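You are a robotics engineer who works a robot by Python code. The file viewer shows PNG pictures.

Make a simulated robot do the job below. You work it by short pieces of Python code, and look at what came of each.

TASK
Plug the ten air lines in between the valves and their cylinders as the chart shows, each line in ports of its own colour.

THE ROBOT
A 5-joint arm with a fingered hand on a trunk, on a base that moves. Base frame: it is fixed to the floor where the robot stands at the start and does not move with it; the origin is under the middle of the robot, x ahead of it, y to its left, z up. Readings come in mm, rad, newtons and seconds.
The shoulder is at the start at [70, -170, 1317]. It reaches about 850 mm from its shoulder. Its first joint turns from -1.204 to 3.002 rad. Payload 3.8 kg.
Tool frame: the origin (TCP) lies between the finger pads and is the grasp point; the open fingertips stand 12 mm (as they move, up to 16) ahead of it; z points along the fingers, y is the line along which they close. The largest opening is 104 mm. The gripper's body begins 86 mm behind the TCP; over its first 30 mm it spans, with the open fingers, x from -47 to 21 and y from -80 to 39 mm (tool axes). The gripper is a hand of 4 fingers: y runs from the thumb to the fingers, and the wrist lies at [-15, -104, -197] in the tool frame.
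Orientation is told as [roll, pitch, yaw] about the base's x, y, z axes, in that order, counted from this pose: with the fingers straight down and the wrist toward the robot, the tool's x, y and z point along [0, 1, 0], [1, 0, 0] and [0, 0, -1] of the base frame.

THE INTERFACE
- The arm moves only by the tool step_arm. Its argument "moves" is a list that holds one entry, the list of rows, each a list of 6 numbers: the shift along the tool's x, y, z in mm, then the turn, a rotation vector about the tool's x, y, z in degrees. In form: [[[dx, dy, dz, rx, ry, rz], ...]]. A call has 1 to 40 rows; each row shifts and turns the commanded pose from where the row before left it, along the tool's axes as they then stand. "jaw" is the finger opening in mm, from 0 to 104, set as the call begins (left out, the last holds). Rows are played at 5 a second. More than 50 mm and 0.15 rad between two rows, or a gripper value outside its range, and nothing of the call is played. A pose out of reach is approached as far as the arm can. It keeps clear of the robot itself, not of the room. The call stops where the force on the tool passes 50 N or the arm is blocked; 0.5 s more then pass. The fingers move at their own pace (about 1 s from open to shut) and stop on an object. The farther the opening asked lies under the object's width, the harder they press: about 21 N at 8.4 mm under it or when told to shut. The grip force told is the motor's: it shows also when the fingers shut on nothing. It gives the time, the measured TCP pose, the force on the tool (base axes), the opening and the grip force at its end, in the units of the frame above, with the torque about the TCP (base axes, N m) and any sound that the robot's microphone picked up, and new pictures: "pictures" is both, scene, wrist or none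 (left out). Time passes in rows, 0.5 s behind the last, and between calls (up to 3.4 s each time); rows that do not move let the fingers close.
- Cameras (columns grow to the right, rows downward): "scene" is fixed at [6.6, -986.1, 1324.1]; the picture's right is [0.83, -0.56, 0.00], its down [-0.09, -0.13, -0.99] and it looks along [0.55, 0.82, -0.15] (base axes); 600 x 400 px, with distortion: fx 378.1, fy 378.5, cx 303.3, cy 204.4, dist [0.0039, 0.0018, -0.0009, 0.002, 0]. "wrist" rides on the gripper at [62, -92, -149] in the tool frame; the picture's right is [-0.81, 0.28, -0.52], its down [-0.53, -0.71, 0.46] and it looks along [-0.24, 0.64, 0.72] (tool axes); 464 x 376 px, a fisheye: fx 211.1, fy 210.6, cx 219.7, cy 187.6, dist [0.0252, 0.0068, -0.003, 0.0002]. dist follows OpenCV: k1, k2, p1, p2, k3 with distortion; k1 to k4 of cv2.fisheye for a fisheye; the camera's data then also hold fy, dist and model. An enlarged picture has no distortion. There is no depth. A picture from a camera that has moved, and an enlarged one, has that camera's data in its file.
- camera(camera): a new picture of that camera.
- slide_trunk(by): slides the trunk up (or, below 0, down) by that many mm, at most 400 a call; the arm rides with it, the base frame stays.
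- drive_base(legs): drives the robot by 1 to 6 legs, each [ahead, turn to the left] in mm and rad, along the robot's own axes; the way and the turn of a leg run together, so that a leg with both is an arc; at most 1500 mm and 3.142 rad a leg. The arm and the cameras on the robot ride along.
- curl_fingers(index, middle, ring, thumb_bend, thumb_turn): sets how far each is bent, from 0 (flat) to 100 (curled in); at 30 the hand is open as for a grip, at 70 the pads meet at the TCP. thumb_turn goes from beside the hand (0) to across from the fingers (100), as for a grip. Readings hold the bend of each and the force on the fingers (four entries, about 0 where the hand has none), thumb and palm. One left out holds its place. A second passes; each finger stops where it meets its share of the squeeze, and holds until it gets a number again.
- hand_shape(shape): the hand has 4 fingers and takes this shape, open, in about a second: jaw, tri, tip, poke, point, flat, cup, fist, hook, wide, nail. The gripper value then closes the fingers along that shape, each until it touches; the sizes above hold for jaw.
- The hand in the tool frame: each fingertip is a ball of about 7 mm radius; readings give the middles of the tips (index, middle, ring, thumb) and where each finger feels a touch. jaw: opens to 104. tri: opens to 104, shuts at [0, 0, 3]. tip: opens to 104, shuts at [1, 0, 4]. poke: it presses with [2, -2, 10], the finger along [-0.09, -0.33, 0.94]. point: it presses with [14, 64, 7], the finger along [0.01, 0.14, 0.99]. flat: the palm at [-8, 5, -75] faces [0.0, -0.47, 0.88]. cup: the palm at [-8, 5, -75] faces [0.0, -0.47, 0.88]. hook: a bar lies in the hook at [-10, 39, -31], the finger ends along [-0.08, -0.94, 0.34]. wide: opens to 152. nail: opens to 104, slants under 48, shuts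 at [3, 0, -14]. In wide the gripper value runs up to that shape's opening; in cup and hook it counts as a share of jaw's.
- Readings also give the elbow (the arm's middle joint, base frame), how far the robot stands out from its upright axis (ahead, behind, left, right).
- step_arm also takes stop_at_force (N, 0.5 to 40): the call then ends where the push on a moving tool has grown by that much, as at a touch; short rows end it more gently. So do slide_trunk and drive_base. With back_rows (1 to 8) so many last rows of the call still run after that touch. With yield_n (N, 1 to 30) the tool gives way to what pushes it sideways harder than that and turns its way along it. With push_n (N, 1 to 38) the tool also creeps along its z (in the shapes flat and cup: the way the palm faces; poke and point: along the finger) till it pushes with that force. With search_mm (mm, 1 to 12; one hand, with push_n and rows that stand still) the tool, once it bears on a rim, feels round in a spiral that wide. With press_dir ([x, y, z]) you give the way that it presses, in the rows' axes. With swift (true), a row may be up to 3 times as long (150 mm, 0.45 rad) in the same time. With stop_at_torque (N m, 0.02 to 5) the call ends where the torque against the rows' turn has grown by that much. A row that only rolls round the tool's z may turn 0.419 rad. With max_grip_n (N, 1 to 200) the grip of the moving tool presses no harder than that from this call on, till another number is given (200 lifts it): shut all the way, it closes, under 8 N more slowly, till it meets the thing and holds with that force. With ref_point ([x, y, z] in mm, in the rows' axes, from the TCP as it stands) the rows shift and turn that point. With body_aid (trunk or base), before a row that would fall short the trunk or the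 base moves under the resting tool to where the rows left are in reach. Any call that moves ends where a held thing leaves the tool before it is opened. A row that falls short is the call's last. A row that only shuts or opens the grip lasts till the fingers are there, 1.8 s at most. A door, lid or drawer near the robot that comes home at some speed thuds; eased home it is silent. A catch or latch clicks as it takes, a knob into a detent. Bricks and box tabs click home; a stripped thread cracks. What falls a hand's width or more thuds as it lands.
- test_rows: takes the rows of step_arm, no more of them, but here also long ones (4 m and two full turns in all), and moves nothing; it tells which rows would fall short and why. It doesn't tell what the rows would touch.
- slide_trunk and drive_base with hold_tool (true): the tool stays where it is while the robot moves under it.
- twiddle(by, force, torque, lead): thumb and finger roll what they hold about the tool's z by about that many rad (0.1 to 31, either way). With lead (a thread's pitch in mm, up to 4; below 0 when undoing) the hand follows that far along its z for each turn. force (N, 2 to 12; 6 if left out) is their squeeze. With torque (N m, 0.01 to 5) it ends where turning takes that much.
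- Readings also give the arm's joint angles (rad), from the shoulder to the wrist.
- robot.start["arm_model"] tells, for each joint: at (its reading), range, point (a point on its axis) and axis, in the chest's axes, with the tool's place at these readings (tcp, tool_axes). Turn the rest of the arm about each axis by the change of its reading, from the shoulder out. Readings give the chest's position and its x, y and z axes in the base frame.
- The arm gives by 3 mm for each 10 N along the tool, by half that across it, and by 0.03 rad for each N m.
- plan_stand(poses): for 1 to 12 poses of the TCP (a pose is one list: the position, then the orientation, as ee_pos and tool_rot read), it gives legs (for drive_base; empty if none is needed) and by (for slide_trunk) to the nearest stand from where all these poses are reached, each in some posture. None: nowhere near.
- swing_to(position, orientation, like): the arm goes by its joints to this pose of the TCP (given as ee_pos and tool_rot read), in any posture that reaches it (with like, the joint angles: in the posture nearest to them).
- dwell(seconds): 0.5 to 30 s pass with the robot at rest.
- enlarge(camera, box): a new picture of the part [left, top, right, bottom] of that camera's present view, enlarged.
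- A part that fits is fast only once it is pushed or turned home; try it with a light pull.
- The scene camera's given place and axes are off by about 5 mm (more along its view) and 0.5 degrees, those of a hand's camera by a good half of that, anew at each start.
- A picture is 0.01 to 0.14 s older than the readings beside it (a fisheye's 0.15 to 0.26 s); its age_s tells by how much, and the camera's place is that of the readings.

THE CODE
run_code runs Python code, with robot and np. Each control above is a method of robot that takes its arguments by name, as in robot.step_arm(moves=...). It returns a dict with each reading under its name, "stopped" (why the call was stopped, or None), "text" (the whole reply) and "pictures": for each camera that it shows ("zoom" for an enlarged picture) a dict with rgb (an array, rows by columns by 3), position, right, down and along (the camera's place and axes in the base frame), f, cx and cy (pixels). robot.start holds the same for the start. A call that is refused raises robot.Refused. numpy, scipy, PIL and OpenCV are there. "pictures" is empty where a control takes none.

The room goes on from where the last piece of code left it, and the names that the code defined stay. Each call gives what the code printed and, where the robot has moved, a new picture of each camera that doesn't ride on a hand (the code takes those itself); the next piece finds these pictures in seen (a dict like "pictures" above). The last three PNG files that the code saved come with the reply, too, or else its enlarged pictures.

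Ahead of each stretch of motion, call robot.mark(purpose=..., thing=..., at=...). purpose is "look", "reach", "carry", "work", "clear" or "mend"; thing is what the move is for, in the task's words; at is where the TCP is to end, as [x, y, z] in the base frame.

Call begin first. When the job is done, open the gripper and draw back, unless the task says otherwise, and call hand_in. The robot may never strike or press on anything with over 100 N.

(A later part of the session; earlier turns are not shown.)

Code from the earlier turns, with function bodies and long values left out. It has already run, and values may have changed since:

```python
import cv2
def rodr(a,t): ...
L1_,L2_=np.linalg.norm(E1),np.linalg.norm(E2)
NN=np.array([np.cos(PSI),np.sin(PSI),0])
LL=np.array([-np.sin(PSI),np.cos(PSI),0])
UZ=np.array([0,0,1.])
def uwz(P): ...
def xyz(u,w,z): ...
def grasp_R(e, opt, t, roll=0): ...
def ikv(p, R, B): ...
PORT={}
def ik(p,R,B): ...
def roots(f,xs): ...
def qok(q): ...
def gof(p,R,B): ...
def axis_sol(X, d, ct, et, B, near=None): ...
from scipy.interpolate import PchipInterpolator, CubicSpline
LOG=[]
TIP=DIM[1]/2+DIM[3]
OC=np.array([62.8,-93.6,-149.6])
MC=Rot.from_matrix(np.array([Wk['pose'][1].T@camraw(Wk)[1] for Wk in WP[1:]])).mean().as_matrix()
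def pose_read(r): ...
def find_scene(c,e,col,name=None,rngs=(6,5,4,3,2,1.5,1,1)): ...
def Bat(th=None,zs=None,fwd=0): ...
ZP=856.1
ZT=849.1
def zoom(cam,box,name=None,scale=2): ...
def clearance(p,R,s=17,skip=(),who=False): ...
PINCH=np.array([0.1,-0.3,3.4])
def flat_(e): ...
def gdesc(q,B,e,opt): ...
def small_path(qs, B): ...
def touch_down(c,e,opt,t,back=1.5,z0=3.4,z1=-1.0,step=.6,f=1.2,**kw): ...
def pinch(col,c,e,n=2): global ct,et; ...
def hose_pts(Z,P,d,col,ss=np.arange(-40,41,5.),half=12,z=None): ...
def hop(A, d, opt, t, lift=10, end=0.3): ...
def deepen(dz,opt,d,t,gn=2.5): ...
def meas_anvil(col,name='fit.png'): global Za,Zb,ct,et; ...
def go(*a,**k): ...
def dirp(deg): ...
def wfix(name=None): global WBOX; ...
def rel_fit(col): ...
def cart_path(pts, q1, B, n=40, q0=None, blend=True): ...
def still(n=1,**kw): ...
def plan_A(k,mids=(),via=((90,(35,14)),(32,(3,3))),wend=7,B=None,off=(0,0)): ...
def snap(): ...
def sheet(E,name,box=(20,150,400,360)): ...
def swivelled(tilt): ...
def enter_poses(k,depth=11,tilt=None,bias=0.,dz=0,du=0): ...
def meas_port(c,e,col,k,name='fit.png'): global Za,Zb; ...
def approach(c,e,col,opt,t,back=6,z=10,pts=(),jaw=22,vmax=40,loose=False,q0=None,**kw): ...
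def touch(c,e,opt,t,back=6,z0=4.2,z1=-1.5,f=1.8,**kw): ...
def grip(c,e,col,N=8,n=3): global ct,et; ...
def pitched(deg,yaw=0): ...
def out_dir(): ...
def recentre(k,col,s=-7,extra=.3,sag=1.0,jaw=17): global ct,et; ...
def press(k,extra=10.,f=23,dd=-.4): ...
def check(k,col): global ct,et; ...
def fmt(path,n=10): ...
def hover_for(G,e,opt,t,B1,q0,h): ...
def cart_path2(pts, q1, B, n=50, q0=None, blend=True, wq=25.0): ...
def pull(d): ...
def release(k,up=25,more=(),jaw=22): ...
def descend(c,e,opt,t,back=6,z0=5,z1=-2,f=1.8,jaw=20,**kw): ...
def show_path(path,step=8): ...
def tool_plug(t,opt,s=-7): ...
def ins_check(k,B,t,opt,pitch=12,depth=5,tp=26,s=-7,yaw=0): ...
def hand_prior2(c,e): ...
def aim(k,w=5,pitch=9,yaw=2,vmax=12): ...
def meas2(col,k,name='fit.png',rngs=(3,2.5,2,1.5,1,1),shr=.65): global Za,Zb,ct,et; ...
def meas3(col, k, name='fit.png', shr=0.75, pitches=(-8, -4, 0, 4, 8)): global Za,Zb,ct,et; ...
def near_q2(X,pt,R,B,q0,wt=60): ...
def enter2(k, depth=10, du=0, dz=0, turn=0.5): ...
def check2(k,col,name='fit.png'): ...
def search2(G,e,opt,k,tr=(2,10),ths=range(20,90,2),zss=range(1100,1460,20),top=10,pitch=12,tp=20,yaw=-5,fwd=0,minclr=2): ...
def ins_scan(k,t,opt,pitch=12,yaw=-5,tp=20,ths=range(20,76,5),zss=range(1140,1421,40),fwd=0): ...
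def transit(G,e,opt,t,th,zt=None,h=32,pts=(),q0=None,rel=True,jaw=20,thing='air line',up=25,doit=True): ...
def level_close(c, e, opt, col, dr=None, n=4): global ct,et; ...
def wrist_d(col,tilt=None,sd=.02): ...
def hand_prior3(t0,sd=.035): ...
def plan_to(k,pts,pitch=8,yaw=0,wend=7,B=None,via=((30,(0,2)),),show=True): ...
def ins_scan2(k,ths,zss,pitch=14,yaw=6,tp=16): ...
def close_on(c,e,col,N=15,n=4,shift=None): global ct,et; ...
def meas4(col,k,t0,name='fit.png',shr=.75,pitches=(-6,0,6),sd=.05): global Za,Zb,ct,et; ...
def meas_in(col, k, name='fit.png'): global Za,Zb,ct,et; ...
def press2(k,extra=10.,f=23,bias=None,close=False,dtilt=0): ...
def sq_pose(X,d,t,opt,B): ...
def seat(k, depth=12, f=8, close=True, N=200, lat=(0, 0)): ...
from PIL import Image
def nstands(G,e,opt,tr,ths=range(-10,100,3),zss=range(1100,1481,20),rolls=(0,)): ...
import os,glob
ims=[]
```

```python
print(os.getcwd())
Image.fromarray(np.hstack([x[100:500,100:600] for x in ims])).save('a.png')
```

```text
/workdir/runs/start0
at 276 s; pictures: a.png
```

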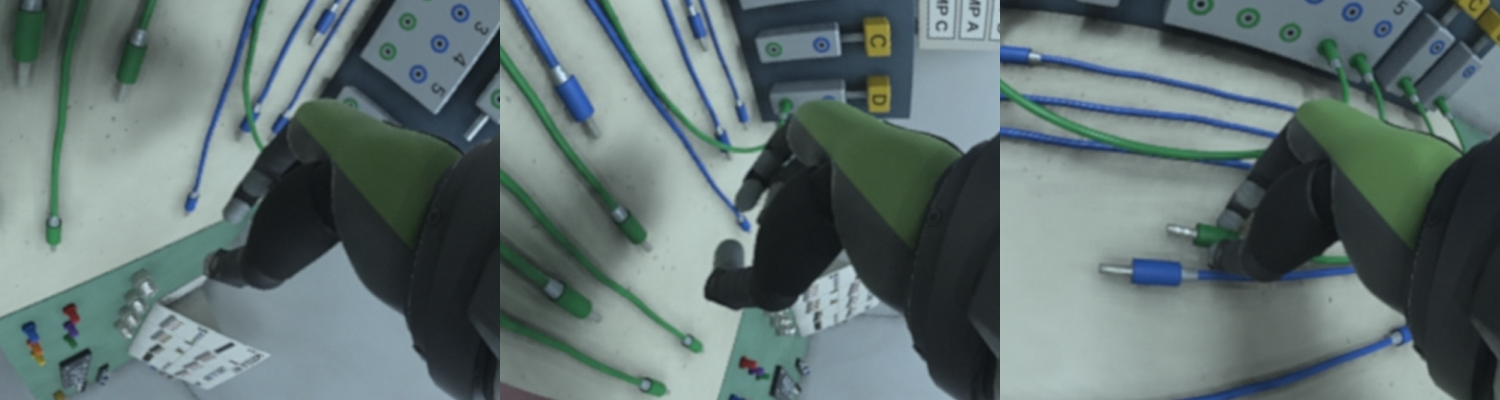

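```python
print(OC,MC); Wn=LOG[15]['pictures']['wrist']; print({k:v for k,v in Wn.items() if k!='rgb'})
def rect_tool(W_,ft,x=1.):
    ys=np.arange(-70,60,.2); zs_=np.arange(-70,25,.2); Y,Zz=np.meshgrid(ys,zs_); P=np.stack([np.full_like(Y,x),Y,Zz],-1).reshape(-1,3)
    d=(P-OC)@MC; uv=cv2.fisheye.projectPoints(d[None],np.zeros(3),np.zeros(3),np.array([[211.1,0,219.7],[0,210.6,187.6],[0,0,1]]),np.array([0.0252,0.0068,-0.003,0.0002]))[0][0].astype(np.float32)
    im=cv2.remap(W_['rgb'],uv[:,0].reshape(Y.shape),uv[:,1].reshape(Y.shape),cv2.INTER_CUBIC); im=(255*(im/255.)**.6).astype(np.uint8).copy()
    for z in range(-60,21,10): cv2.line(im,(0,int((z+70)*5)),(8,int((z+70)*5)),(255,0,0),1); cv2.putText(im,str(z),(10,int((z+70)*5)+4),0,.4,(255,0,0))
    for y in range(-60,60,10): cv2.putText(im,str(y),(int((y+70)*5)-8,470),0,.4,(255,0,0))
    for f in (ft[0],ft[3]): cv2.circle(im,(int((f[1]+70)*5),int((f[2]+70)*5)),3,(255,255,0),-1)
    return im
Image.fromarray(np.hstack([rect_tool(LOG[i].get('W') or LOG[i]['pictures']['wrist'],LOG[i]['fingertips']) for i in (13,15)])).save('a.png')
```

```text
[  62.8  -93.6 -149.6] [[-0.81 -0.53 -0.24]
 [ 0.27 -0.71  0.64]
 [-0.52  0.46  0.72]]
{'position': array([ 484.3, -122.1, 1004.7]), 'right': array([ 0.29, -0.25,  0.92]), 'down': array([-0.66, -0.75,  0.  ]), 'along': array([ 0.69, -0.61, -0.39]), 'f': 211.1, 'cx': 219.7, 'cy': 187.6, 'fy': 210.6, 'dist': array([ 0.03,  0.01, -0.  ,  0.  ]), 'model': 'fisheye', 'age_s': 0.191}
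at 276 s; pictures: a.png
```

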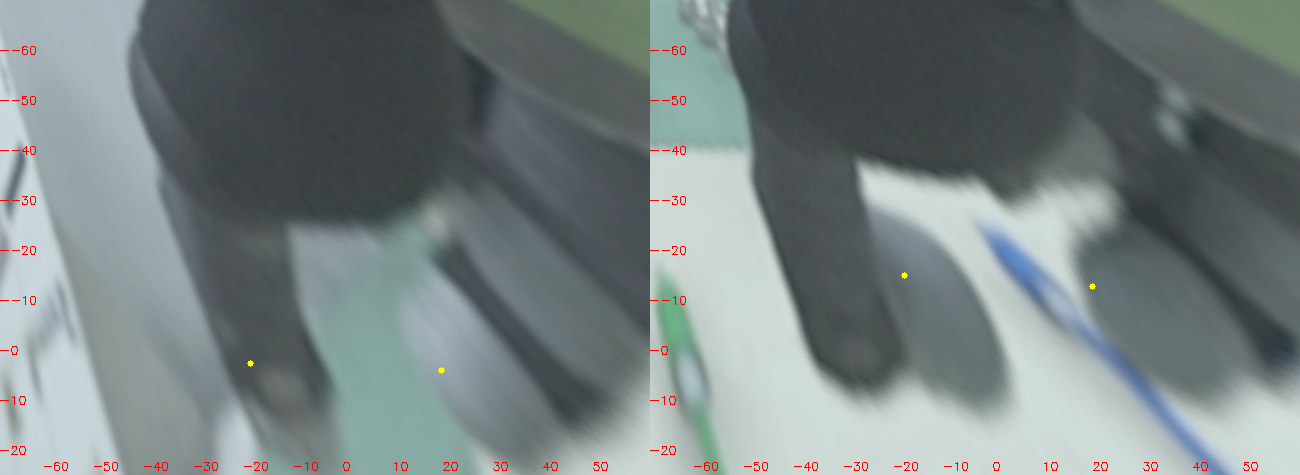

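```python
for i in (1,5,6,12,20,21,23,30,35,40,46,54,55,64,65,75,82,87,93,101,107,108,112,119,123,124,127):
    r_=LOG[i]; F=np.array(r_['contact_force']); T=np.array(r_['torque']); p,R=pose_read(r_)
    print(i,np.round(uwz(p+R@PINCH)).astype(int).tolist(),'g',r_['grasp_force'],'F(u,w,z)',np.round([F@LL,-F@NN,F[2]],1),'T',np.round(np.array([T@LL,-T@NN,T[2]])*1000),'touch',r_.get('touch',[None]*4)[0],r_.get('touch',[None]*4)[3],'tips',r_['fingertips'][0],r_['fingertips'][3])
print(LOG[123]['text'])
```

```text
1 [-151, 156, 867] g 0.0 F(u,w,z) [ 0.3 -0.1  0.2] T [ 2. 20. 10.] touch None None tips [0.0, 19.1, 4.1] [-0.1, -20.6, 3.6]
5 [-271, 42, 906] g 9.2 F(u,w,z) [-0.5 -0.  -0.2] T [-23. -28. -20.] touch [1.7, 7.1, 3.9] [1.4, -7.1, 3.2] tips [1.2, 12.1, 3.7] [-0.9, -11.8, 1.5]
6 [-266, 37, 907] g 9.5 F(u,w,z) [-0.6 -0.4 -0.6] T [-18.  22. -20.] touch [1.9, 6.7, 3.7] [1.2, -6.1, 3.1] tips [1.2, 12.1, 3.7] [-0.9, -11.8, 1.5]
12 [-108, 207, 967] g 0.1 F(u,w,z) [ 0.2 -0.1 -0.7] T [30. -3. 10.] touch None None tips [0.0, 18.2, 4.0] [0.4, -19.9, 2.7]
20 [-176, 43, 904] g 5.0 F(u,w,z) [ 0.2 -0.5  0. ] T [-20.   2. -30.] touch [1.9, 4.0, 5.3] [0.8, -8.5, 5.1] tips [1.5, 9.2, 3.8] [0.2, -15.0, 3.2]
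21 [-172, 33, 908] g 8.2 F(u,w,z) [0.6 1.3 0.7] T [-21.  -8. -30.] touch [1.8, 4.2, 3.7] [2.0, -8.8, 4.1] tips [1.1, 7.9, 4.0] [0.2, -15.0, 3.2]
23 [-322, 185, 978] g 0.1 F(u,w,z) [ 0.   0.2 -0.6] T [-21.  -8.  40.] touch None None tips [0.4, 19.5, 3.7] [0.1, -19.3, 2.7]
30 [-180, 37, 911] g 3.8 F(u,w,z) [ 0.   0.  -0.7] T [-32. -17.   0.] touch [1.8, 6.8, 5.2] [-0.2, -8.4, 4.3] tips [0.9, 11.1, 3.9] [1.9, -13.7, 2.6]
35 [-180, 39, 911] g 21.1 F(u,w,z) [ 0.  -0.6  0.1] T [ -3. -30. -10.] touch [0.5, 5.2, 3.6] [0.3, -9.2, 3.4] tips [0.3, 9.3, 4.2] [-0.2, -13.9, 1.9]
40 [-59, 123, 955] g 0.2 F(u,w,z) [-0.4 -0.6 -0.5] T [-20.   2.   0.] touch None None tips [0.1, 19.3, 4.1] [-0.3, -19.7, 2.9]
46 [-412, 305, 861] g 9.8 F(u,w,z) [-0.9  0.1 -0.6] T [ 40.  -4. -20.] touch [1.6, 6.1, 3.9] [0.1, -8.6, 3.1] tips [1.3, 10.1, 2.9] [-1.0, -14.1, 2.5]
54 [139, 269, 865] g 11.7 F(u,w,z) [ 0.1  0.5 -0.1] T [-11.  -9.  40.] touch [1.1, 6.9, 5.0] [0.3, -7.2, 3.8] tips [2.1, 10.7, 4.4] [0.6, -11.8, 2.2]
55 [139, 269, 863] g 3.0 F(u,w,z) [0.4 0.6 0.7] T [  3.  30. -10.] touch [0.0, 6.9, 5.8] [0.0, -7.1, 5.3] tips [1.4, 12.2, 4.0] [1.3, -12.7, 2.8]
64 [155, 266, 888] g 9.2 F(u,w,z) [ 0.6 -0.2  0. ] T [ -9.  11. -20.] touch [-0.6, 9.8, 5.1] [0.4, -4.8, 4.5] tips [1.5, 13.8, 5.0] [-0.5, -8.9, 3.7]
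65 [-91, 38, 907] g 9.2 F(u,w,z) [ 0.7 -0.1  0.5] T [  8. -21. -10.] touch [1.1, 9.7, 5.6] [0.3, -3.0, 4.4] tips [1.3, 15.0, 4.8] [0.4, -8.0, 2.7]
75 [-90, 41, 911] g 8.0 F(u,w,z) [ 0.4 -2.  -0.7] T [-23. -28.   0.] touch [0.5, 8.0, 4.9] [-0.4, -6.7, 3.6] tips [1.4, 12.4, 4.5] [0.8, -11.1, 2.8]
82 [-95, 109, 959] g 0.0 F(u,w,z) [ 0.6 -0.5 -0.1] T [-12. -19. -10.] touch None None tips [0.5, 17.8, 3.6] [-0.5, -19.1, 3.8]
87 [-45, 45, 905] g 4.2 F(u,w,z) [-0.4  0.1  0.4] T [0. 0. 0.] touch [0.9, 5.9, 4.0] [1.0, -8.0, 3.8] tips [0.8, 11.1, 4.4] [1.1, -13.0, 2.6]
93 [-16, 61, 955] g 0.1 F(u,w,z) [-0.5  0.7  0.2] T [-29.  13.   0.] touch None None tips [0.2, 19.0, 3.4] [0.5, -19.3, 2.9]
101 [267, 45, 902] g 7.4 F(u,w,z) [ 0.3 -0.4 -0.6] T [22. 18. 10.] touch None None tips [0.6, 5.3, 3.9] [0.2, -7.3, 3.3]
107 [270, 43, 898] g 21.0 F(u,w,z) [-0.1 -0.6 -1.3] T [ -9.  11. -10.] touch [1.4, 6.1, 4.7] [-0.8, -7.8, 2.1] tips [0.7, 10.5, 5.2] [-2.1, -12.0, 2.5]
108 [270, 38, 906] g 20.5 F(u,w,z) [-0.1 -0.9 -0.2] T [-9. 11. 40.] touch [1.2, 5.8, 4.0] [-1.0, -8.4, 3.1] tips [0.7, 10.5, 5.2] [-2.1, -12.0, 2.5]
112 [421, 256, 893] g 0.0 F(u,w,z) [ 0.5 -0.6 -0.5] T [ 27. -33. -30.] touch None None tips [0.8, 17.3, 4.2] [-1.2, -18.2, 3.2]
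119 [81, 189, 867] g 20.9 F(u,w,z) [0.1 0.3 0.2] T [-9. 11.  0.] touch [1.3, 4.7, 5.7] [-2.2, -8.2, 3.8] tips [2.2, 7.9, 4.4] [-4.1, -12.4, 2.1]
123 [-3, 40, 901] g 14.6 F(u,w,z) [ 0.7 -0.8  0. ] T [33. 27. 10.] touch [-0.2, 6.2, 5.1] [0.4, -8.3, 5.9] tips [2.0, 10.0, 5.3] [-0.9, -13.0, 3.0]
124 [-2, 30, 907] g 14.9 F(u,w,z) [-0.6  0.1  0.2] T [50. -5. 10.] touch [0.9, 6.4, 4.3] [1.3, -7.2, 4.6] tips [1.2, 10.1, 5.2] [-0.3, -13.0, 2.6]
127 [0, 31, 905] g 0.1 F(u,w,z) [-0.8  0.3 -0.5] T [20. -2. 30.] touch None None tips [0.8, 17.2, 4.6] [-0.7, -16.6, 3.0]
clock: 262.9
ee_pos: [828.1, -75.3, 903.7]
tool_rot: [0.318, 0.365, -1.586]
contact_force: [0.7, 0.8, 0.0]
torque: [-0.03, 0.03, 0.01]
gripper_width: 4.1
grasp_force: 14.6
shape: tip
bend: [66.0, 100.0, 100.0, 66.0, 100.0]
finger forces: [14.5, 0.1, 0.0, 0.1, 13.9, 0.0]
fingertips: [[2.0, 10.0, 5.3], [-8.5, -3.5, -57.9], [-25.5, -4.9, -66.1], [-0.9, -13.0, 3.0]]
touch: [[-0.2, 6.2, 5.1], -, -, [0.4, -8.3, 5.9]]
joint angles: [0.803, 0.527, 0.0, 0.775, 0.0, -1.482, 2.014]
elbow: [474.7, -107.4, 1116.2]
joints allow a turn about the tool's z of: [0.175, -0.524]
trunk travel left (down, up): [-753.0, 187.0]
robot x, y, heading: [27.2, -12.3, 0.632]
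stands out: [651.0, 272.0, 309.0, 574.0]
chest position: [29.3, -14.2, 1301.4]
chest axes: [[0.8024, 0.5968, 0.0], [-0.5968, 0.8024, 0.0002], [0.0002, -0.0001, 1.0]]
at 276 s; pictures: none, as the robot has not moved
```

```python
print(robot.start['text'][:1500])
print([ (i,LOG[i]['stands out'],LOG[i]['robot x, y, heading']) for i in (0,1,12,13,14,24,41,48,50,83,96,113)])
ps_=robot.start['pictures']; a=cv2.resize(ps_['scene']['rgb'],(900,600),interpolation=cv2.INTER_CUBIC); b=cv2.resize(ps_['wrist']['rgb'],(740,600),interpolation=cv2.INTER_CUBIC)
Image.fromarray(np.hstack([a,b])).save('a.png')
cur=robot.camera(camera='scene')['pictures']['scene']['rgb']; Image.fromarray(cv2.resize(cur,(1200,800),interpolation=cv2.INTER_CUBIC)).save('b.png')
```

```text
clock: 0.0
ee_pos: [429.5, -627.2, 1437.7]
tool_rot: [0.0, -0.001, 0.0]
contact_force: [0.6, -0.6, 0.2]
torque: [0.0, 0.01, 0.01]
gripper_width: 103.6
grasp_force: 0.1
shape: jaw
bend: [30.0, 30.0, 30.0, 30.0, 97.0]
finger forces: [0.1, 0.0, 0.1, 0.0, 0.1, 0.1]
fingertips: [[5.8, 57.5, 3.1], [-11.5, 59.6, 3.9], [-27.5, 59.0, 0.2], [0.0, -59.2, 1.8]]
joint angles: [2.217, 0.874, 0.0, 0.354, 0.0, -1.925, -0.874]
elbow: [225.6, -426.3, 1473.4]
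trunk travel left (down, up): [-770.0, 170.0]
robot x, y, heading: [3.8, 2.6, 0.003]
stands out: [505.0, 272.0, 309.0, 694.0]
chest position: [-0.1, -0.7, 1316.6]
chest axes: [[1.0, 0.0, -0.0001], [0.0, 1.0, 0.0003], [0.0001, -0.0003, 1.0]]
[(0, [392.0, 272.0, 309.0, 663.0], [3.8, 2.6, 0.003]), (1, [388.0, 272.0, 309.0, 658.0], [72.1, 26.5, 0.729]), (12, [375.0, 272.0, 309.0, 581.0], [72.1, 26.6, 0.729]), (13, [376.0, 272.0, 309.0, 580.0], [74.4, 27.9, 0.526]), (14, [376.0, 272.0, 309.0, 583.0], [74.3, 27.8, 0.528]), (24, [451.0, 272.0, 309.0, 720.0], [107.0, 48.0, 0.709]), (41, [426.0, 272.0, 309.0, 583.0], [31.9, -14.3, 0.348]), (48, [439.0, 272.0, 309.0, 680.0], [31.8, -14.4, 0.35]), (50, [400.0, 272.0, 309.0, 578.0], [28.4, -16.1, 0.871]), (83, [420.0, 272.0, 309.0, 687.0], [31.9, -16.8, 0.392]), (96, [391.0, 272.0, 309.0, 578.0], [30.1, -12.9, 1.104]), (113, [568.0, 272.0, 309.0, 417.0], [27.3, -12.2, 0.632])]
at 276 s; pictures: a.png, b.png
```

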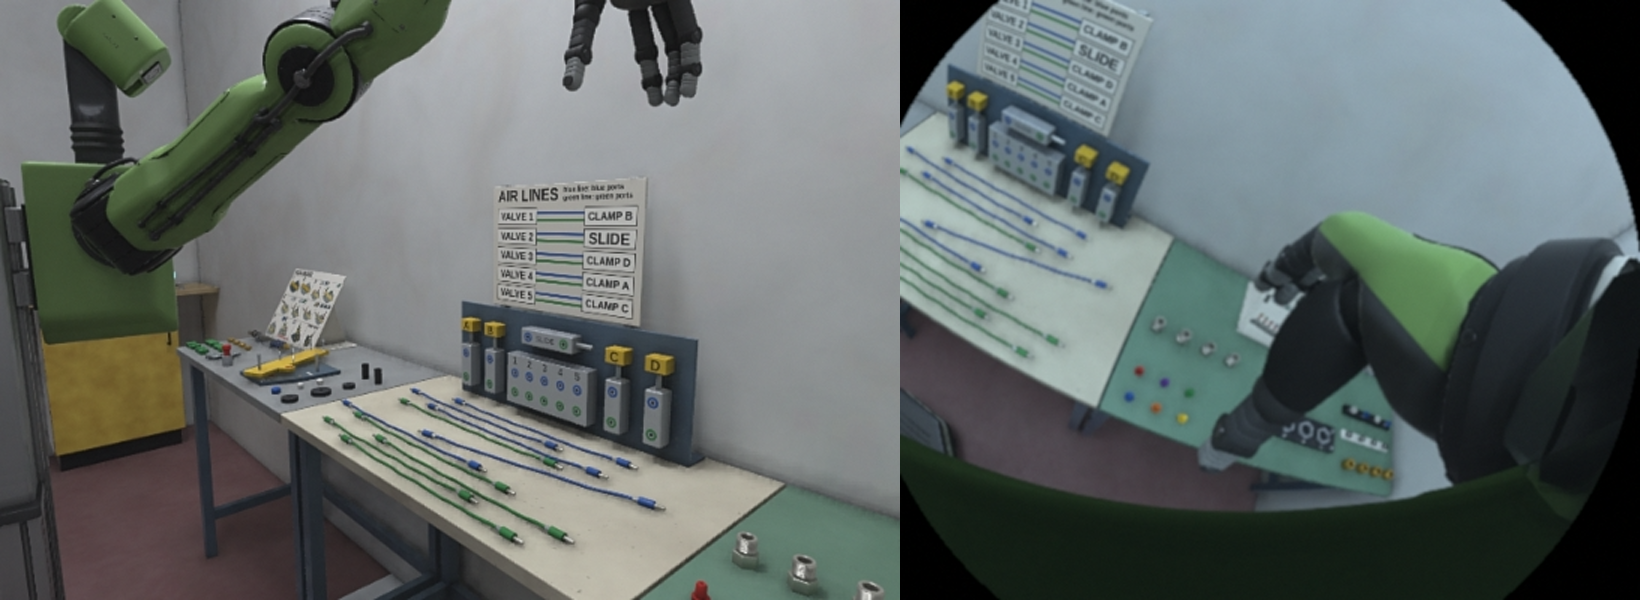

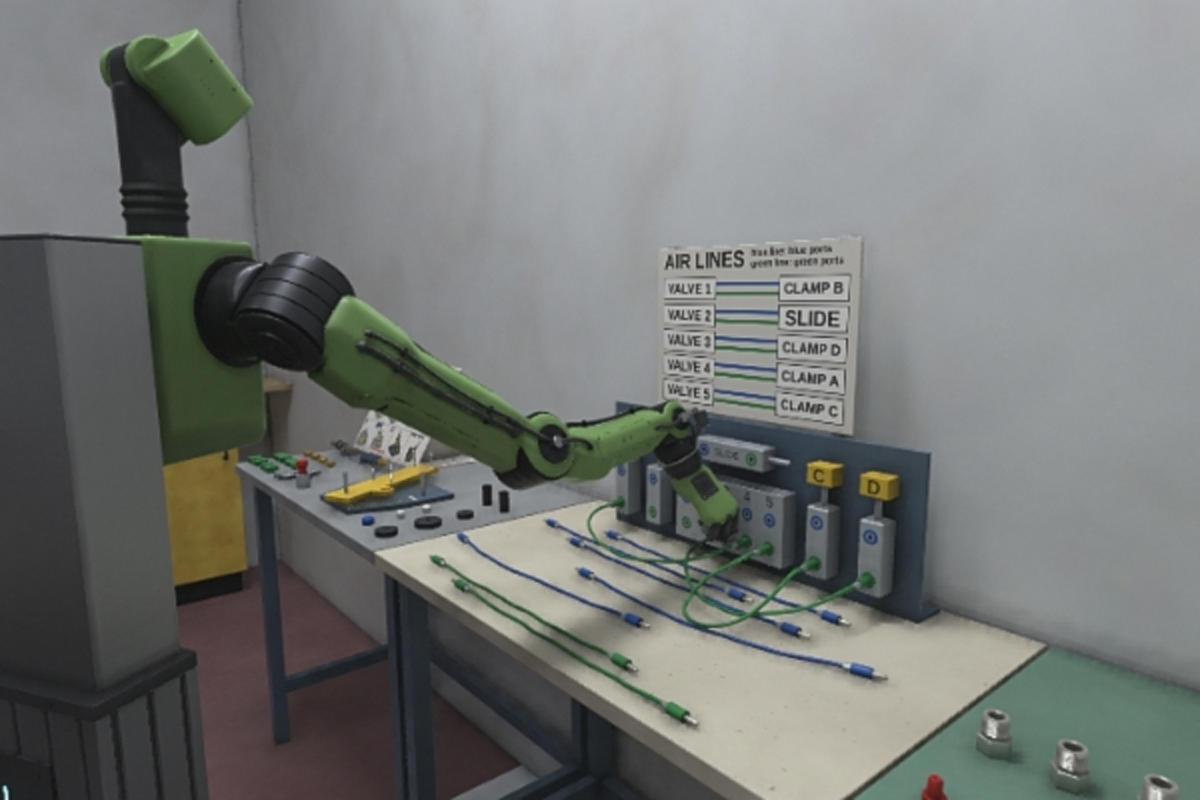

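```python
Z=zoom('scene',[170,260,450,400]); im=(255*(Z['rgb']/255.)**.55).astype(np.uint8); Image.fromarray(im).resize((1120,560),Image.LANCZOS).save('a.png')
W0_=robot.start['pictures']['wrist']['rgb']; Image.fromarray((255*(W0_[120:330,0:260]/255.)**.55).astype(np.uint8)).resize((1040,840),Image.BICUBIC).save('b.png')
def nst(G,e,opt,tr,bu,bw,ths=range(-40,100,3),zss=range(1100,1481,20),rolls=(0,),q5=2.93):
    b=xyz(bu,bw,0); ts=np.radians(np.arange(tr[0],tr[1]+.1,1)); TH=np.radians(np.array(list(ths))); Zs=np.array(list(zss),float); out=[]
    for ro in rolls:
        Rs=np.array([grasp_R(e,opt,t,np.radians(ro)) for t in ts]); ps=G-Rs@PINCH
        q,g,ok,ez=ikv(ps[None,None],Rs[None,None],(b[0],b[1],TH[:,None,None],Zs[None,:,None])); ok=ok&(q[...,1]<1.35)&(q[...,0]>-1.02)&(abs(q[...,3])<1.92)&(q[...,2]>.45)&(abs(q[...,4])<q5)
        m=(g[...,1:]*g[...,:-1]<=0)&ok[...,1:]&(abs(g[...,1:]-g[...,:-1])<.1)
        for i,j,l in zip(*np.nonzero(m)): out.append((np.degrees(TH[i]),Zs[j],np.degrees(ts[l+1]),ro,*q[i,j,l+1]))
    return np.array(out)
for nm,pos,d in (('L5r',(-355,155),-160),('L3r',(-232,127),-172),('L6r',(-75,270),-172),('far',(60,110),-150),('L9r',(-147,366),-172)):
    print(nm)
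    for bw in (826,760,700,640,580): print('   w',bw,[len(nst(xyz(*pos,ZP),dirp(d),1,(2,12),bu,bw)) for bu in (-150,-50,50,150,250,350)])
```

```text
L5r
   w 826 [0, 0, 0, 0, 0, 0]
   w 760 [0, 1, 1, 0, 0, 0]
   w 700 [0, 3, 1, 0, 0, 0]
   w 640 [0, 5, 3, 0, 4, 0]
   w 580 [0, 2, 6, 4, 2, 3]
L3r
   w 826 [0, 0, 0, 0, 0, 0]
   w 760 [0, 0, 0, 0, 0, 0]
   w 700 [0, 0, 0, 0, 0, 0]
   w 640 [0, 0, 0, 1, 0, 0]
   w 580 [0, 0, 0, 2, 2, 1]
L6r
   w 826 [0, 0, 0, 0, 0, 0]
   w 760 [0, 1, 0, 0, 1, 0]
   w 700 [4, 3, 0, 0, 0, 3]
   w 640 [3, 0, 0, 0, 0, 5]
   w 580 [0, 0, 0, 0, 0, 5]
far
   w 826 [0, 0, 0, 0, 0, 0]
   w 760 [0, 0, 0, 0, 0, 0]
   w 700 [0, 0, 0, 0, 2, 2]
   w 640 [0, 0, 0, 0, 4, 5]
   w 580 [0, 0, 0, 0, 2, 6]
L9r
   w 826 [3, 0, 0, 0, 3, 0]
   w 760 [3, 0, 0, 0, 4, 3]
   w 700 [0, 0, 0, 0, 4, 6]
   w 640 [0, 0, 0, 0, 2, 6]
   w 580 [0, 0, 0, 0, 2, 6]
at 276 s; pictures: a.png, b.png
```

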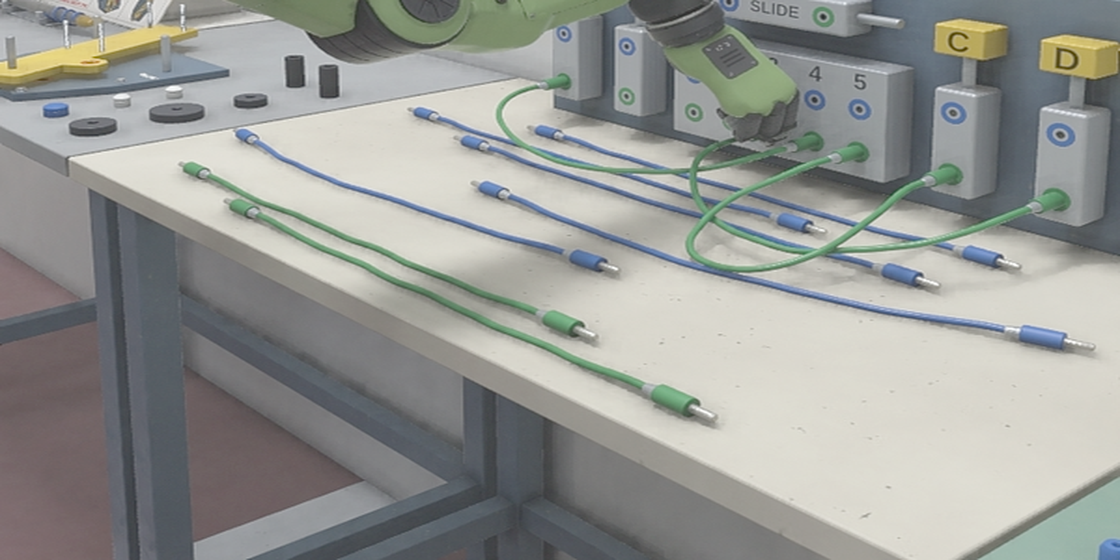

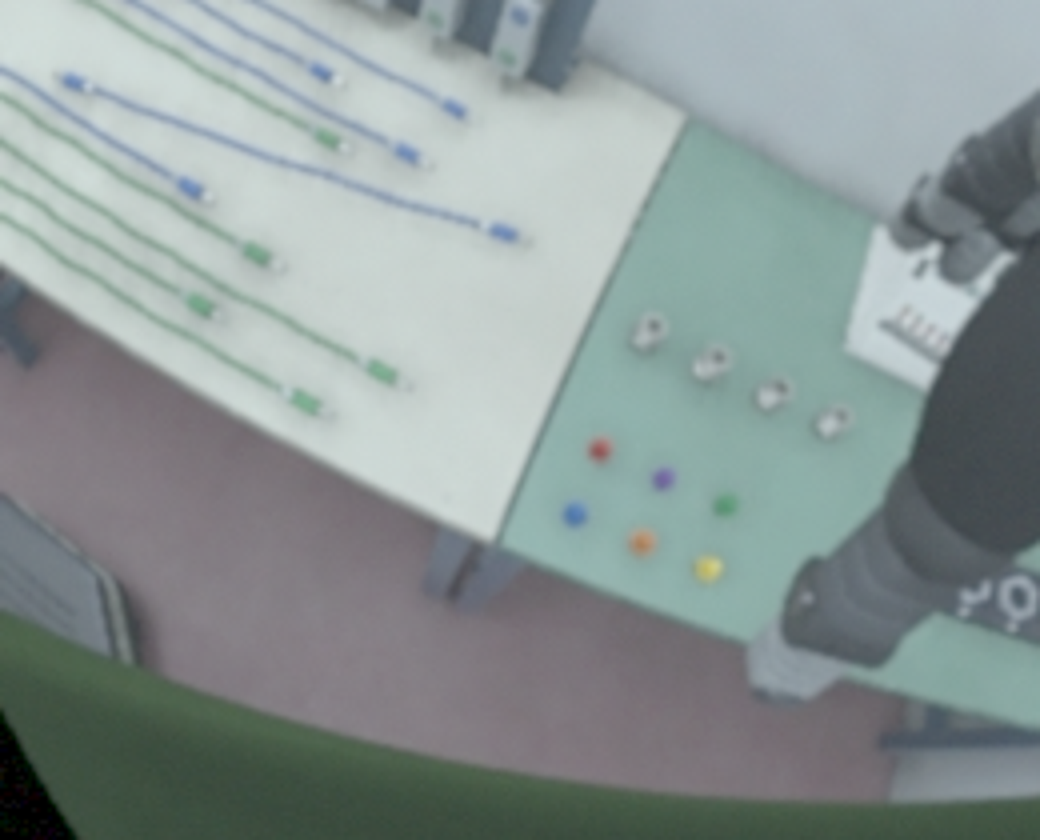

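```python
for bw in (826,740):
    print('base w',bw,'  u:',list(range(-400,401,100)))
    for w in (60,120,200,280,360):
        row=[]
        for u in range(-400,401,100):
            best_=None
            for d in range(-175,-50,10):
                o=nst(xyz(u,w,ZP),dirp(d),1,(3,13),142,bw,ths=range(-10,100,3))
                if len(o) and (o[:,-1]>0).sum()>=3: best_=d; break
            row.append(best_)
        print('   w',w,row)
```

```text
base w 826   u: [-400, -300, -200, -100, 0, 100, 200, 300, 400]
   w 60 [None, -95, -115, -125, -115, -115, -105, -95, -85]
   w 120 [-95, -125, -135, -115, -105, -115, -85, -85, -95]
   w 200 [-135, -145, -95, -125, -115, -125, -125, -105, -85]
   w 280 [-155, -115, -165, -155, -145, -135, -125, -115, -105]
   w 360 [-145, -155, -165, -145, -125, -105, -95, -95, -85]
base w 740   u: [-400, -300, -200, -100, 0, 100, 200, 300, 400]
   w 60 [-115, -135, -135, -85, -125, -95, -95, -75, -75]
   w 120 [-135, -145, -125, -125, -125, -125, -115, -95, -85]
   w 200 [-155, -115, -155, -145, -135, -135, -115, -115, -105]
   w 280 [-125, -165, -165, -145, -125, -105, -95, -85, -85]
   w 360 [-165, -175, -155, -135, -115, -95, -75, -75, None]
at 276 s; pictures: none, as the robot has not moved
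```

```python
for k in ('Db','Cb','5b','3b','1b','Ab','Sg','Sb','1g','Bg'):
    print(k); ins_scan(k,8,1,pitch=15,yaw=0,tp=20,ths=range(10,91,10),zss=range(1180,1481,50))
```

```text
Db
                1180          1230          1280          1330          1380          1430          1480
th  50 r-21 e0.9 c10 r-18 e0.8 c10 r-14 e0.6 c10             .             .             .             .
th  60             . r-39 e0.7 c-4  r-30 e0.6 c6             .             .             .             .
Cb
                1180          1230          1280          1330          1380          1430          1480
th  30             .  r20 e0.5 c10             .             .             .             .             .
th  40   r7 e0.9 c10   r5 e0.8 c10   r5 e0.8 c10   r7 e0.6 c10             .             .             .
th  50 r-13 e1.0 c10 r-13 e1.0 c10 r-11 e0.9 c10  r-7 e0.7 c10  r-2 e0.5 c10             .             .
th  60             . r-33 e1.0 c-8 r-28 e0.9 c-5  r-22 e0.7 c9 r-14 e0.5 c10             .             .
5b
                1180          1230          1280          1330          1380          1430          1480
th  30  r23 e0.8 c10  r22 e0.7 c10  r21 e0.6 c10             .             .             .             .
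th  40  r12 e1.0 c10  r10 e0.9 c10  r10 e0.9 c10  r12 e0.7 c10             .             .             .
th  50             .  r-4 e1.0 c10  r-3 e1.0 c10  r-1 e0.8 c10   r3 e0.6 c10             .             .
th  60             .             .  r-19 e1.0 c2 r-14 e0.8 c10  r-9 e0.6 c10             .             .
th  70             .             .  r-35 e0.8 c1 r-28 e0.7 c-7             .             .             .
3b
                1180          1230          1280          1330          1380          1430          1480
th  20  r35 e0.5 c10             .             .             .             .             .             .
th  30  r28 e0.8 c10  r27 e0.8 c10  r27 e0.7 c10  r27 e0.5 c10             .             .             .
th  40             .  r17 e1.0 c10  r17 e0.9 c10  r18 e0.8 c10  r20 e0.6 c10             .             .
th  50             .             .   r6 e1.0 c10   r7 e0.9 c10   r9 e0.7 c10             .             .
th  60             .             .  r-8 e1.0 c10  r-6 e0.9 c10  r-2 e0.7 c10   r3 e0.5 c10             .
th  70             .             .             .  r-20 e0.8 c4 r-14 e0.6 c10             .             .
1b
                1180          1230          1280          1330          1380          1430          1480
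th  30  r33 e0.8 c10  r33 e0.7 c10  r32 e0.6 c10             .             .             .             .
th  40             .  r25 e0.9 c10  r24 e0.9 c10  r25 e0.7 c10  r26 e0.5 c10             .             .
th  50             .             .  r15 e1.0 c10  r15 e0.9 c10  r17 e0.7 c10             .             .
th  60             .             .             .   r4 e0.9 c10   r6 e0.7 c10             .             .
th  70             .             .             .  r-9 e0.9 c10  r-6 e0.7 c10             .             .
th  80             .             .             . r-23 e0.7 c-2 r-16 e0.5 c10             .             .
Ab
                1180          1230          1280          1330          1380          1430          1480
th  40  r39 e0.7 c10  r38 e0.6 c10             .             .             .             .             .
th  50             .  r31 e0.8 c10  r31 e0.8 c10  r31 e0.6 c10             .             .             .
th  60             .             .  r22 e0.8 c10  r22 e0.7 c10  r24 e0.5 c10             .             .
th  70             .             .  r12 e0.9 c10  r12 e0.7 c10  r14 e0.6 c10             .             .
th  80             .             .             .   r1 e0.7 c10             .             .             .
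Sg
                1180          1230          1280          1330          1380          1430          1480
th  30             .             .  r25 e0.8 c10  r24 e0.8 c10  r23 e0.7 c10             .             .
th  40             .             .             .  r13 e1.0 c10  r13 e0.9 c10  r14 e0.7 c10  r17 e0.5 c10
th  50             .             .             .   r0 e1.1 c10   r1 e1.0 c10   r3 e0.8 c10   r6 e0.7 c10
th  60             .             .             .             . r-14 e1.0 c10 r-11 e0.9 c10  r-6 e0.7 c10
th  70             .             .             .             . r-30 e0.9 c10 r-24 e0.7 c10 r-17 e0.5 c10
Sb
                1180          1230          1280          1330          1380          1430          1480
th  20             .  r38 e0.5 c10  r37 e0.5 c10             .             .             .             .
th  30             .             .  r31 e0.8 c10  r30 e0.8 c10  r30 e0.7 c10  r31 e0.5 c10             .
th  40             .             .             .  r22 e1.0 c10  r21 e0.9 c10  r22 e0.7 c10  r23 e0.5 c10
th  50             .             .             .             .  r11 e1.0 c10  r12 e0.9 c10  r14 e0.7 c10
th  60             .             .             .             .  r-2 e1.0 c10  r-0 e0.9 c10   r3 e0.7 c10
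th  70             .             .             .             .             . r-14 e0.8 c10  r-9 e0.7 c10
th  80             .             .             .             .             . r-26 e0.7 c10             .
1g
                1180          1230          1280          1330          1380          1430          1480
th  30  r33 e0.7 c10  r32 e0.7 c10  r33 e0.5 c10             .             .             .             .
th  40  r25 e0.9 c10  r24 e0.9 c10  r25 e0.7 c10  r26 e0.5 c10             .             .             .
th  50             .  r15 e1.0 c10  r15 e0.9 c10  r17 e0.7 c10             .             .             .
th  60             .             .    r4 e0.9 c7   r6 e0.8 c10             .             .             .
th  70             .             .  r-9 e0.9 c-2  r-6 e0.7 c-6             .             .             .
th  80             .             . r-23 e0.7 c-8 r-17 e0.5 c-6             .             .             .
Bg
                1180          1230          1280          1330          1380          1430          1480
th  30  r38 e0.6 c10             .             .             .             .             .             .
th  40  r32 e0.8 c10  r31 e0.8 c10  r32 e0.6 c10             .             .             .             .
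th  50             .  r23 e0.9 c10  r23 e0.8 c10  r24 e0.6 c10             .             .             .
th  60             .  r12 e1.0 c10  r13 e0.8 c10  r15 e0.7 c10             .             .             .
th  70             .    r0 e0.9 c2    r1 e0.8 c4    r4 e0.7 c8             .             .             .
th  80             .             .             .  r-7 e0.5 c-6             .             .             .
at 276 s; pictures: none, as the robot has not moved
```

```python
def reach_tab(k,tau,ths,zss,fwd=0):
    for th in ths:
        row=[]
        for z in zss:
            B=Bat(th,z,fwd); a,b=tool_plug(tau,1,-6); x=axis_sol(xyz(PORT[k][0],-22,PORT[k][1]),NN,a+b*TIP,b,B); x.sort(key=lambda y:y[1][3])
            if not x or x[0][1][2]<.42: row.append('.'); continue
            a,b=tool_plug(tau,1,-6); y=axis_sol(xyz(PORT[k][0],-18,PORT[k][1]),NN,a+b*TIP,b,B); y.sort(key=lambda y:y[1][3])
            row.append(f'r{np.degrees(x[0][0]):.0f} e{x[0][1][2]:.1f} w{x[0][1][3]:.2f} c{min(clearance(y[0][2],y[0][3],10,skip=(k,))):.0f}' if y else '.')
        print(f'{k} tau {tau} th {th:3d}',' '.join(f'{x:>20s}' for x in row))
for k in ('Db','Cb','3b','Ab'):
    for tau in (13,18): reach_tab(k,tau,(42,48,54,60),(1220,1260,1300,1340))
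c5l,e5l,_=find_scene(xyz(124,213,ZP),dirp(0),'b',name='fit.png'); print(uwz(c5l),np.degrees(np.arctan2(-e5l@NN,e5l@LL)))
```

```text
Db tau 13 th  42                    .                    .                    .                    .
Db tau 13 th  48                    .                    .                    .                    .
Db tau 13 th  54                    .                    .                    .                    .
Db tau 13 th  60 r-28 e0.5 w-1.30 c-7                    .                    .                    .
Db tau 18 th  42                    .                    .                    .                    .
Db tau 18 th  48  r-8 e0.6 w-1.33 c11  r-5 e0.5 w-1.21 c11                    .                    .
Db tau 18 th  54 r-24 e0.7 w-1.35 c11 r-19 e0.6 w-1.25 c11                    .                    .
Db tau 18 th  60 r-37 e0.7 w-1.35 c-7  r-30 e0.6 w-1.24 c1                    .                    .
Cb tau 13 th  42                    .                    .                    .                    .
Cb tau 13 th  48    r1 e0.7 w-1.55 c9    r1 e0.6 w-1.46 c9    r4 e0.4 w-1.32 c9                    .
Cb tau 13 th  54  r-12 e0.8 w-1.58 c9  r-11 e0.7 w-1.49 c9   r-8 e0.6 w-1.37 c9                    .
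Cb tau 13 th  60 r-26 e0.8 w-1.59 c-12 r-23 e0.7 w-1.50 c-2  r-18 e0.6 w-1.38 c9                    .
Cb tau 18 th  42   r5 e0.8 w-1.55 c11   r5 e0.7 w-1.46 c11   r5 e0.6 w-1.35 c11                    .
Cb tau 18 th  48  r-6 e0.9 w-1.57 c11  r-6 e0.8 w-1.49 c11  r-4 e0.7 w-1.39 c11  r-1 e0.6 w-1.25 c11
Cb tau 18 th  54 r-18 e0.9 w-1.59 c11 r-17 e0.9 w-1.51 c11 r-14 e0.8 w-1.41 c11 r-10 e0.6 w-1.27 c11
Cb tau 18 th  60 r-32 e0.9 w-1.60 c-13 r-28 e0.8 w-1.52 c-11 r-23 e0.7 w-1.41 c-0 r-18 e0.6 w-1.27 c11
3b tau 13 th  42   r19 e0.8 w-1.73 c9   r18 e0.7 w-1.64 c9   r18 e0.6 w-1.52 c9   r20 e0.4 w-1.36 c9
3b tau 13 th  48   r12 e0.9 w-1.78 c9   r11 e0.8 w-1.69 c9   r11 e0.7 w-1.58 c9   r13 e0.6 w-1.44 c9
3b tau 13 th  54    r4 e0.9 w-1.81 c9    r4 e0.9 w-1.72 c9    r4 e0.8 w-1.62 c9    r6 e0.7 w-1.49 c9
3b tau 13 th  60   r-5 e0.9 w-1.83 c9   r-5 e0.9 w-1.75 c9   r-4 e0.8 w-1.65 c9   r-2 e0.7 w-1.52 c9
3b tau 18 th  42  r17 e0.9 w-1.74 c11  r16 e0.9 w-1.65 c11  r16 e0.8 w-1.55 c11  r17 e0.7 w-1.42 c11
3b tau 18 th  48  r10 e1.0 w-1.78 c11   r9 e1.0 w-1.69 c11   r9 e0.9 w-1.59 c11  r10 e0.8 w-1.47 c11
3b tau 18 th  54   r1 e1.0 w-1.81 c11   r1 e1.0 w-1.72 c11   r2 e0.9 w-1.63 c11   r3 e0.8 w-1.51 c11
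3b tau 18 th  60  r-8 e1.1 w-1.83 c11  r-8 e1.0 w-1.75 c11  r-6 e0.9 w-1.65 c11  r-4 e0.8 w-1.54 c11
Ab tau 13 th  42                    .                    .                    .                    .
Ab tau 13 th  48   r34 e0.5 w-1.64 c9                    .                    .                    .
Ab tau 13 th  54   r29 e0.6 w-1.74 c9                    .                    .                    .
Ab tau 13 th  60   r25 e0.7 w-1.80 c9   r24 e0.6 w-1.71 c9   r23 e0.5 w-1.60 c9                    .
Ab tau 18 th  42  r37 e0.6 w-1.59 c11                    .                    .                    .
Ab tau 18 th  48  r33 e0.7 w-1.69 c11  r33 e0.7 w-1.60 c11  r33 e0.6 w-1.48 c11                    .
Ab tau 18 th  54  r29 e0.8 w-1.77 c11  r28 e0.7 w-1.68 c11  r28 e0.7 w-1.57 c11                    .
Ab tau 18 th  60  r24 e0.9 w-1.82 c11  r23 e0.8 w-1.74 c11  r23 e0.7 w-1.64 c11  r23 e0.6 w-1.51 c11
  fit c [644.88  26.49 856.04] uwz [116.54 212.02 856.04] e(u,w,z) [0.997, -0.072, -0.017] n [71] med 0.09 sd [0.44 0.73 0.32 0.35 0.26]
[116.54 212.02 856.04] -4.1136318016622
at 276 s; pictures: fit.png
```

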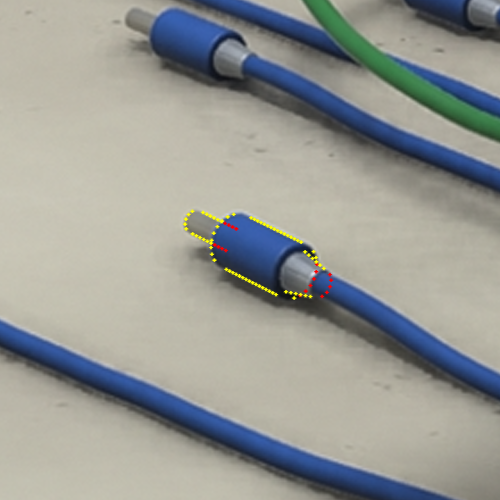

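```python
class Rod:
    # panel frame (u,w,z); units mm and q (hose weight per mm). node 0 = held plug's centre, node 1 = end of its boot
    def __init__(s,pts,EI=4e6,W=300.,mu=.6,fixed_far=False):
        s.l=np.r_[24.,np.full(24,433/24),24.,13.]; pts=np.array(pts,float); d=np.r_[0,np.cumsum(np.linalg.norm(np.diff(pts,axis=0),axis=1))]; a=np.r_[0,np.cumsum(s.l)]
        f=PchipInterpolator(d/d[-1]*481,pts,extrapolate=True); s.x=f(a); n=s.n=len(a); s.EI=EI; s.mu=mu; s.ff=fixed_far
        s.m=np.r_[0,9,np.full(23,18.),9+W*.2,W*.4,W*.4]; s.r=np.r_[7,5,np.full(23,3.),5,7,7]; D=np.zeros((n-2,n)); k=np.zeros(n-2)
        for i in range(1,n-1):
            D[i-1,i-1]=1/s.l[i-1]; D[i-1,i]=-1/s.l[i-1]-1/s.l[i]; D[i-1,i+1]=1/s.l[i]; k[i-1]=EI/18*(2 if i in (1,25) else 30 if i==26 else 1)
        s.D=D; s.k=k; s.K=np.kron(D.T@(D*k[:,None]),np.eye(3)); s.N=s.m.copy()
    def step(s,c,e,it=25):
        x0=s.x.copy(); x=s.x.copy(); x[0]=c; x[1]=c-24*e; n=s.n; fr=np.arange(6,3*n-(9 if s.ff else 0)); ks=3e4; kc=2e3
        for _ in range(it):
            g=(s.K@x.ravel()).reshape(n,3); H=s.K.copy(); g[:,2]+=s.m; d=np.diff(x,axis=0); L=np.linalg.norm(d,axis=1); t=d/L[:,None]; T=ks*(L-s.l)
            g[1:]+=T[:,None]*t; g[:-1]-=T[:,None]*t
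            for i in range(n-1):
                A=ks*np.outer(t[i],t[i])+max(T[i],0)/L[i]*(np.eye(3)-np.outer(t[i],t[i])); a=slice(3*i,3*i+3); b=slice(3*i+3,3*i+6); H[a,a]+=A; H[b,b]+=A; H[a,b]-=A; H[b,a]-=A
            pen=ZT+s.r-x[:,2]; on=(pen>0)&(x[:,1]<430); Nn=kc*pen*on; g[:,2]-=Nn; dx=x-x0; dx[:,2]=0; wf=s.mu*s.N/np.sqrt((dx**2).sum(1)+.04); g+=wf[:,None]*dx
            H[np.diag_indices(3*n)]+=np.stack([wf,wf,kc*on+2*(pen>-1)],1).ravel()+.05
            dd=np.linalg.solve(H[np.ix_(fr,fr)],-g.ravel()[fr]); dd*=min(1,8/abs(dd).max()); xr=x.ravel(); xr[fr]+=dd; x=xr.reshape(n,3); s.N=.7*s.N+.3*np.minimum(Nn,600)
            x[2:,2]=np.where(x[2:,1]<430,np.maximum(x[2:,2],ZT+s.r[2:]-.3),x[2:,2])
        s.x=x; t=np.diff(x[:3],axis=0); t/=np.linalg.norm(t,axis=1)[:,None]; s.bend=s.k[0]*(t[1]-t[0]*(t[0]@t[1])); return s.bend   # way the tail is pushed, as a moment
    def far(s):
        e=s.x[-1]-s.x[-2]; return np.round(s.x[-2]).astype(int).tolist(),int(np.degrees(np.arctan2(e[1],e[0])))
def vuwz(v): return np.array([v@LL,-v@NN,v[2]])
def vxyz(v): return LL*v[0]-NN*v[1]+UZ*v[2]
def eu_(az,el): a,b=np.radians([az,el]); return np.array([np.cos(a)*np.cos(b),np.sin(a)*np.cos(b),np.sin(b)])
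for EI in (2e6,4e6,8e6):
    out=[]
    for ua,ub in ((-46,270),(-270,0),(-180,-92)):
        ro=Rod([(ua,13,906),(ua,60,906),((ua+ub)/2,150 if abs(ua-ub)>200 else 230,906),(ub,60,906),(ub,13,906)],EI=EI,fixed_far=True); ro.x[-3:]=[(ub,37,906),(ub,13,906),(ub,0,906)]
        for _ in range(8): ro.step(np.array([ua,13,906.]),eu_(-90,0))
        out.append((np.round(ro.x[13]).astype(int).tolist(),np.round(ro.bend/1000).tolist()))
    print(EI,out)
print(L1_,L2_)
```

```text
2000000.0 [([112, 145, 864], [26.0, 0.0, -16.0]), ([-135, 165, 852], [14.0, 0.0, -17.0]), ([-136, 211, 852], [-15.0, 0.0, -14.0])]
4000000.0 [([112, 151, 883], [51.0, 0.0, -17.0]), ([-135, 174, 876], [27.0, 0.0, -19.0]), ([-136, 212, 857], [-31.0, 0.0, -22.0])]
8000000.0 [([112, 153, 894], [100.0, 0.0, -17.0]), ([-135, 176, 890], [54.0, 0.0, -19.0]), ([-136, 218, 880], [-61.0, 0.0, -22.0])]
340.78792525557594 285.0410672166381
at 276 s; pictures: none, as the robot has not moved
```

```python
def pick_fam(G,e,B,t,q0=None):
    # level pinch at tilt t; the yaw is what the arm leaves
    out=[]
    def R_(y): return grasp_R(rodr(UZ,y)@flat_(e),1,np.radians(t))
    for y in roots(lambda y:gof(G-R_(y)@PINCH,R_(y),B),np.radians(np.arange(-40,41,8.))):
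        q=ik(G-R_(y)@PINCH,R_(y),B)[0]
        if qok(q): out.append((np.degrees(y),q))
    out.sort(key=lambda x:abs(x[0])); return out
def stand_tab(G,e,k,tau=15,ths=range(36,71,4),zss=range(1220,1421,40),fwd=0,t=8):
    print('      ',' '.join(f'{z:>27d}' for z in zss))
    for th in ths:
        row=[]
        for z in zss:
            B=Bat(th,z,fwd); s=pick_fam(G+2*UZ,e,B,t); a_='y%3.0f w%.2f'%(s[0][0],s[0][1][3]) if s else '.'; b_=''
            if k:
                a,b=tool_plug(tau,1,-6); x=axis_sol(xyz(PORT[k][0],-22,PORT[k][1]),NN,a+b*TIP,b,B); x.sort(key=lambda y:y[1][3]); b_='.'
                if x and x[0][1][2]>.42:
                    y=axis_sol(xyz(PORT[k][0],-18,PORT[k][1]),NN,a+b*TIP,b,B); y.sort(key=lambda y:y[1][3]); b_=f'r{np.degrees(x[0][0]):.0f} e{x[0][1][2]:.2f} c{min(clearance(y[0][2],y[0][3],10,skip=(k,))):.0f}'
            row.append(a_+' | '+b_)
        print(f'th {th:3d}',' '.join(f'{x:>27s}' for x in row))
G=c5l-6*e5l
stand_tab(G,e5l,'Db',tau=18); stand_tab(G,e5l,'Db',tau=15,fwd=70)
```

```text
1220                        1260                        1300                        1340                        1380                        1420
th  36             y-17 w-1.67 | .             y-14 w-1.52 | .             y-11 w-1.37 | .             y -9 w-1.22 | .             y -6 w-1.07 | .             y -4 w-0.91 | .
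th  40             y-24 w-1.73 | .             y-20 w-1.58 | .             y-16 w-1.41 | .             y-13 w-1.25 | .             y -9 w-1.09 | .             y -6 w-0.93 | .
th  44             y-33 w-1.83 | .             y-28 w-1.66 | .             y-23 w-1.48 | .             y-17 w-1.30 | .             y-12 w-1.12 | .             y -8 w-0.95 | .
th  48           . | r-8 e0.63 c11 y-39 w-1.78 | r-5 e0.47 c11             y-32 w-1.58 | .             y-24 w-1.37 | .             y-17 w-1.16 | .             y-11 w-0.97 | .
th  52          . | r-19 e0.71 c11          . | r-15 e0.58 c11                       . | .             y-34 w-1.49 | .             y-23 w-1.23 | .             y-14 w-1.00 | .
th  56           . | r-28 e0.72 c4          . | r-23 e0.60 c11                       . | .                       . | .             y-35 w-1.38 | .             y-19 w-1.05 | .
th  60          . | r-37 e0.69 c-7           . | r-30 e0.56 c1                       . | .                       . | .                       . | .             y-31 w-1.20 | .
th  64         . | r-43 e0.61 c-11          . | r-36 e0.48 c-6                       . | .                       . | .                       . | .                       . | .
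Traceback (most recent call last):
  File "code223", line 23, in <module>
    stand_tab(G,e5l,'Db',tau=18); stand_tab(G,e5l,'Db',tau=15,fwd=70)
    ~~~~~~~~~^^^^^^^^^^^^^^^^^^^
  File "code223", line 19, in stand_tab
    y=axis_sol(xyz(PORT[k][0],-18,PORT[k][1]),NN,a+b*TIP,b,B); y.sort(key=lambda y:y[1][3]); b_=f'r{np.degrees(x[0][0]):.0f} e{x[0][1][2]:.2f} c{min(clearance(y[0][2],y[0][3],10,skip=(k,))):.0f}'
                                                                                                                                                               ~^^^
IndexError: list index out of range
at 276 s; pictures: none, as the robot has not moved
```

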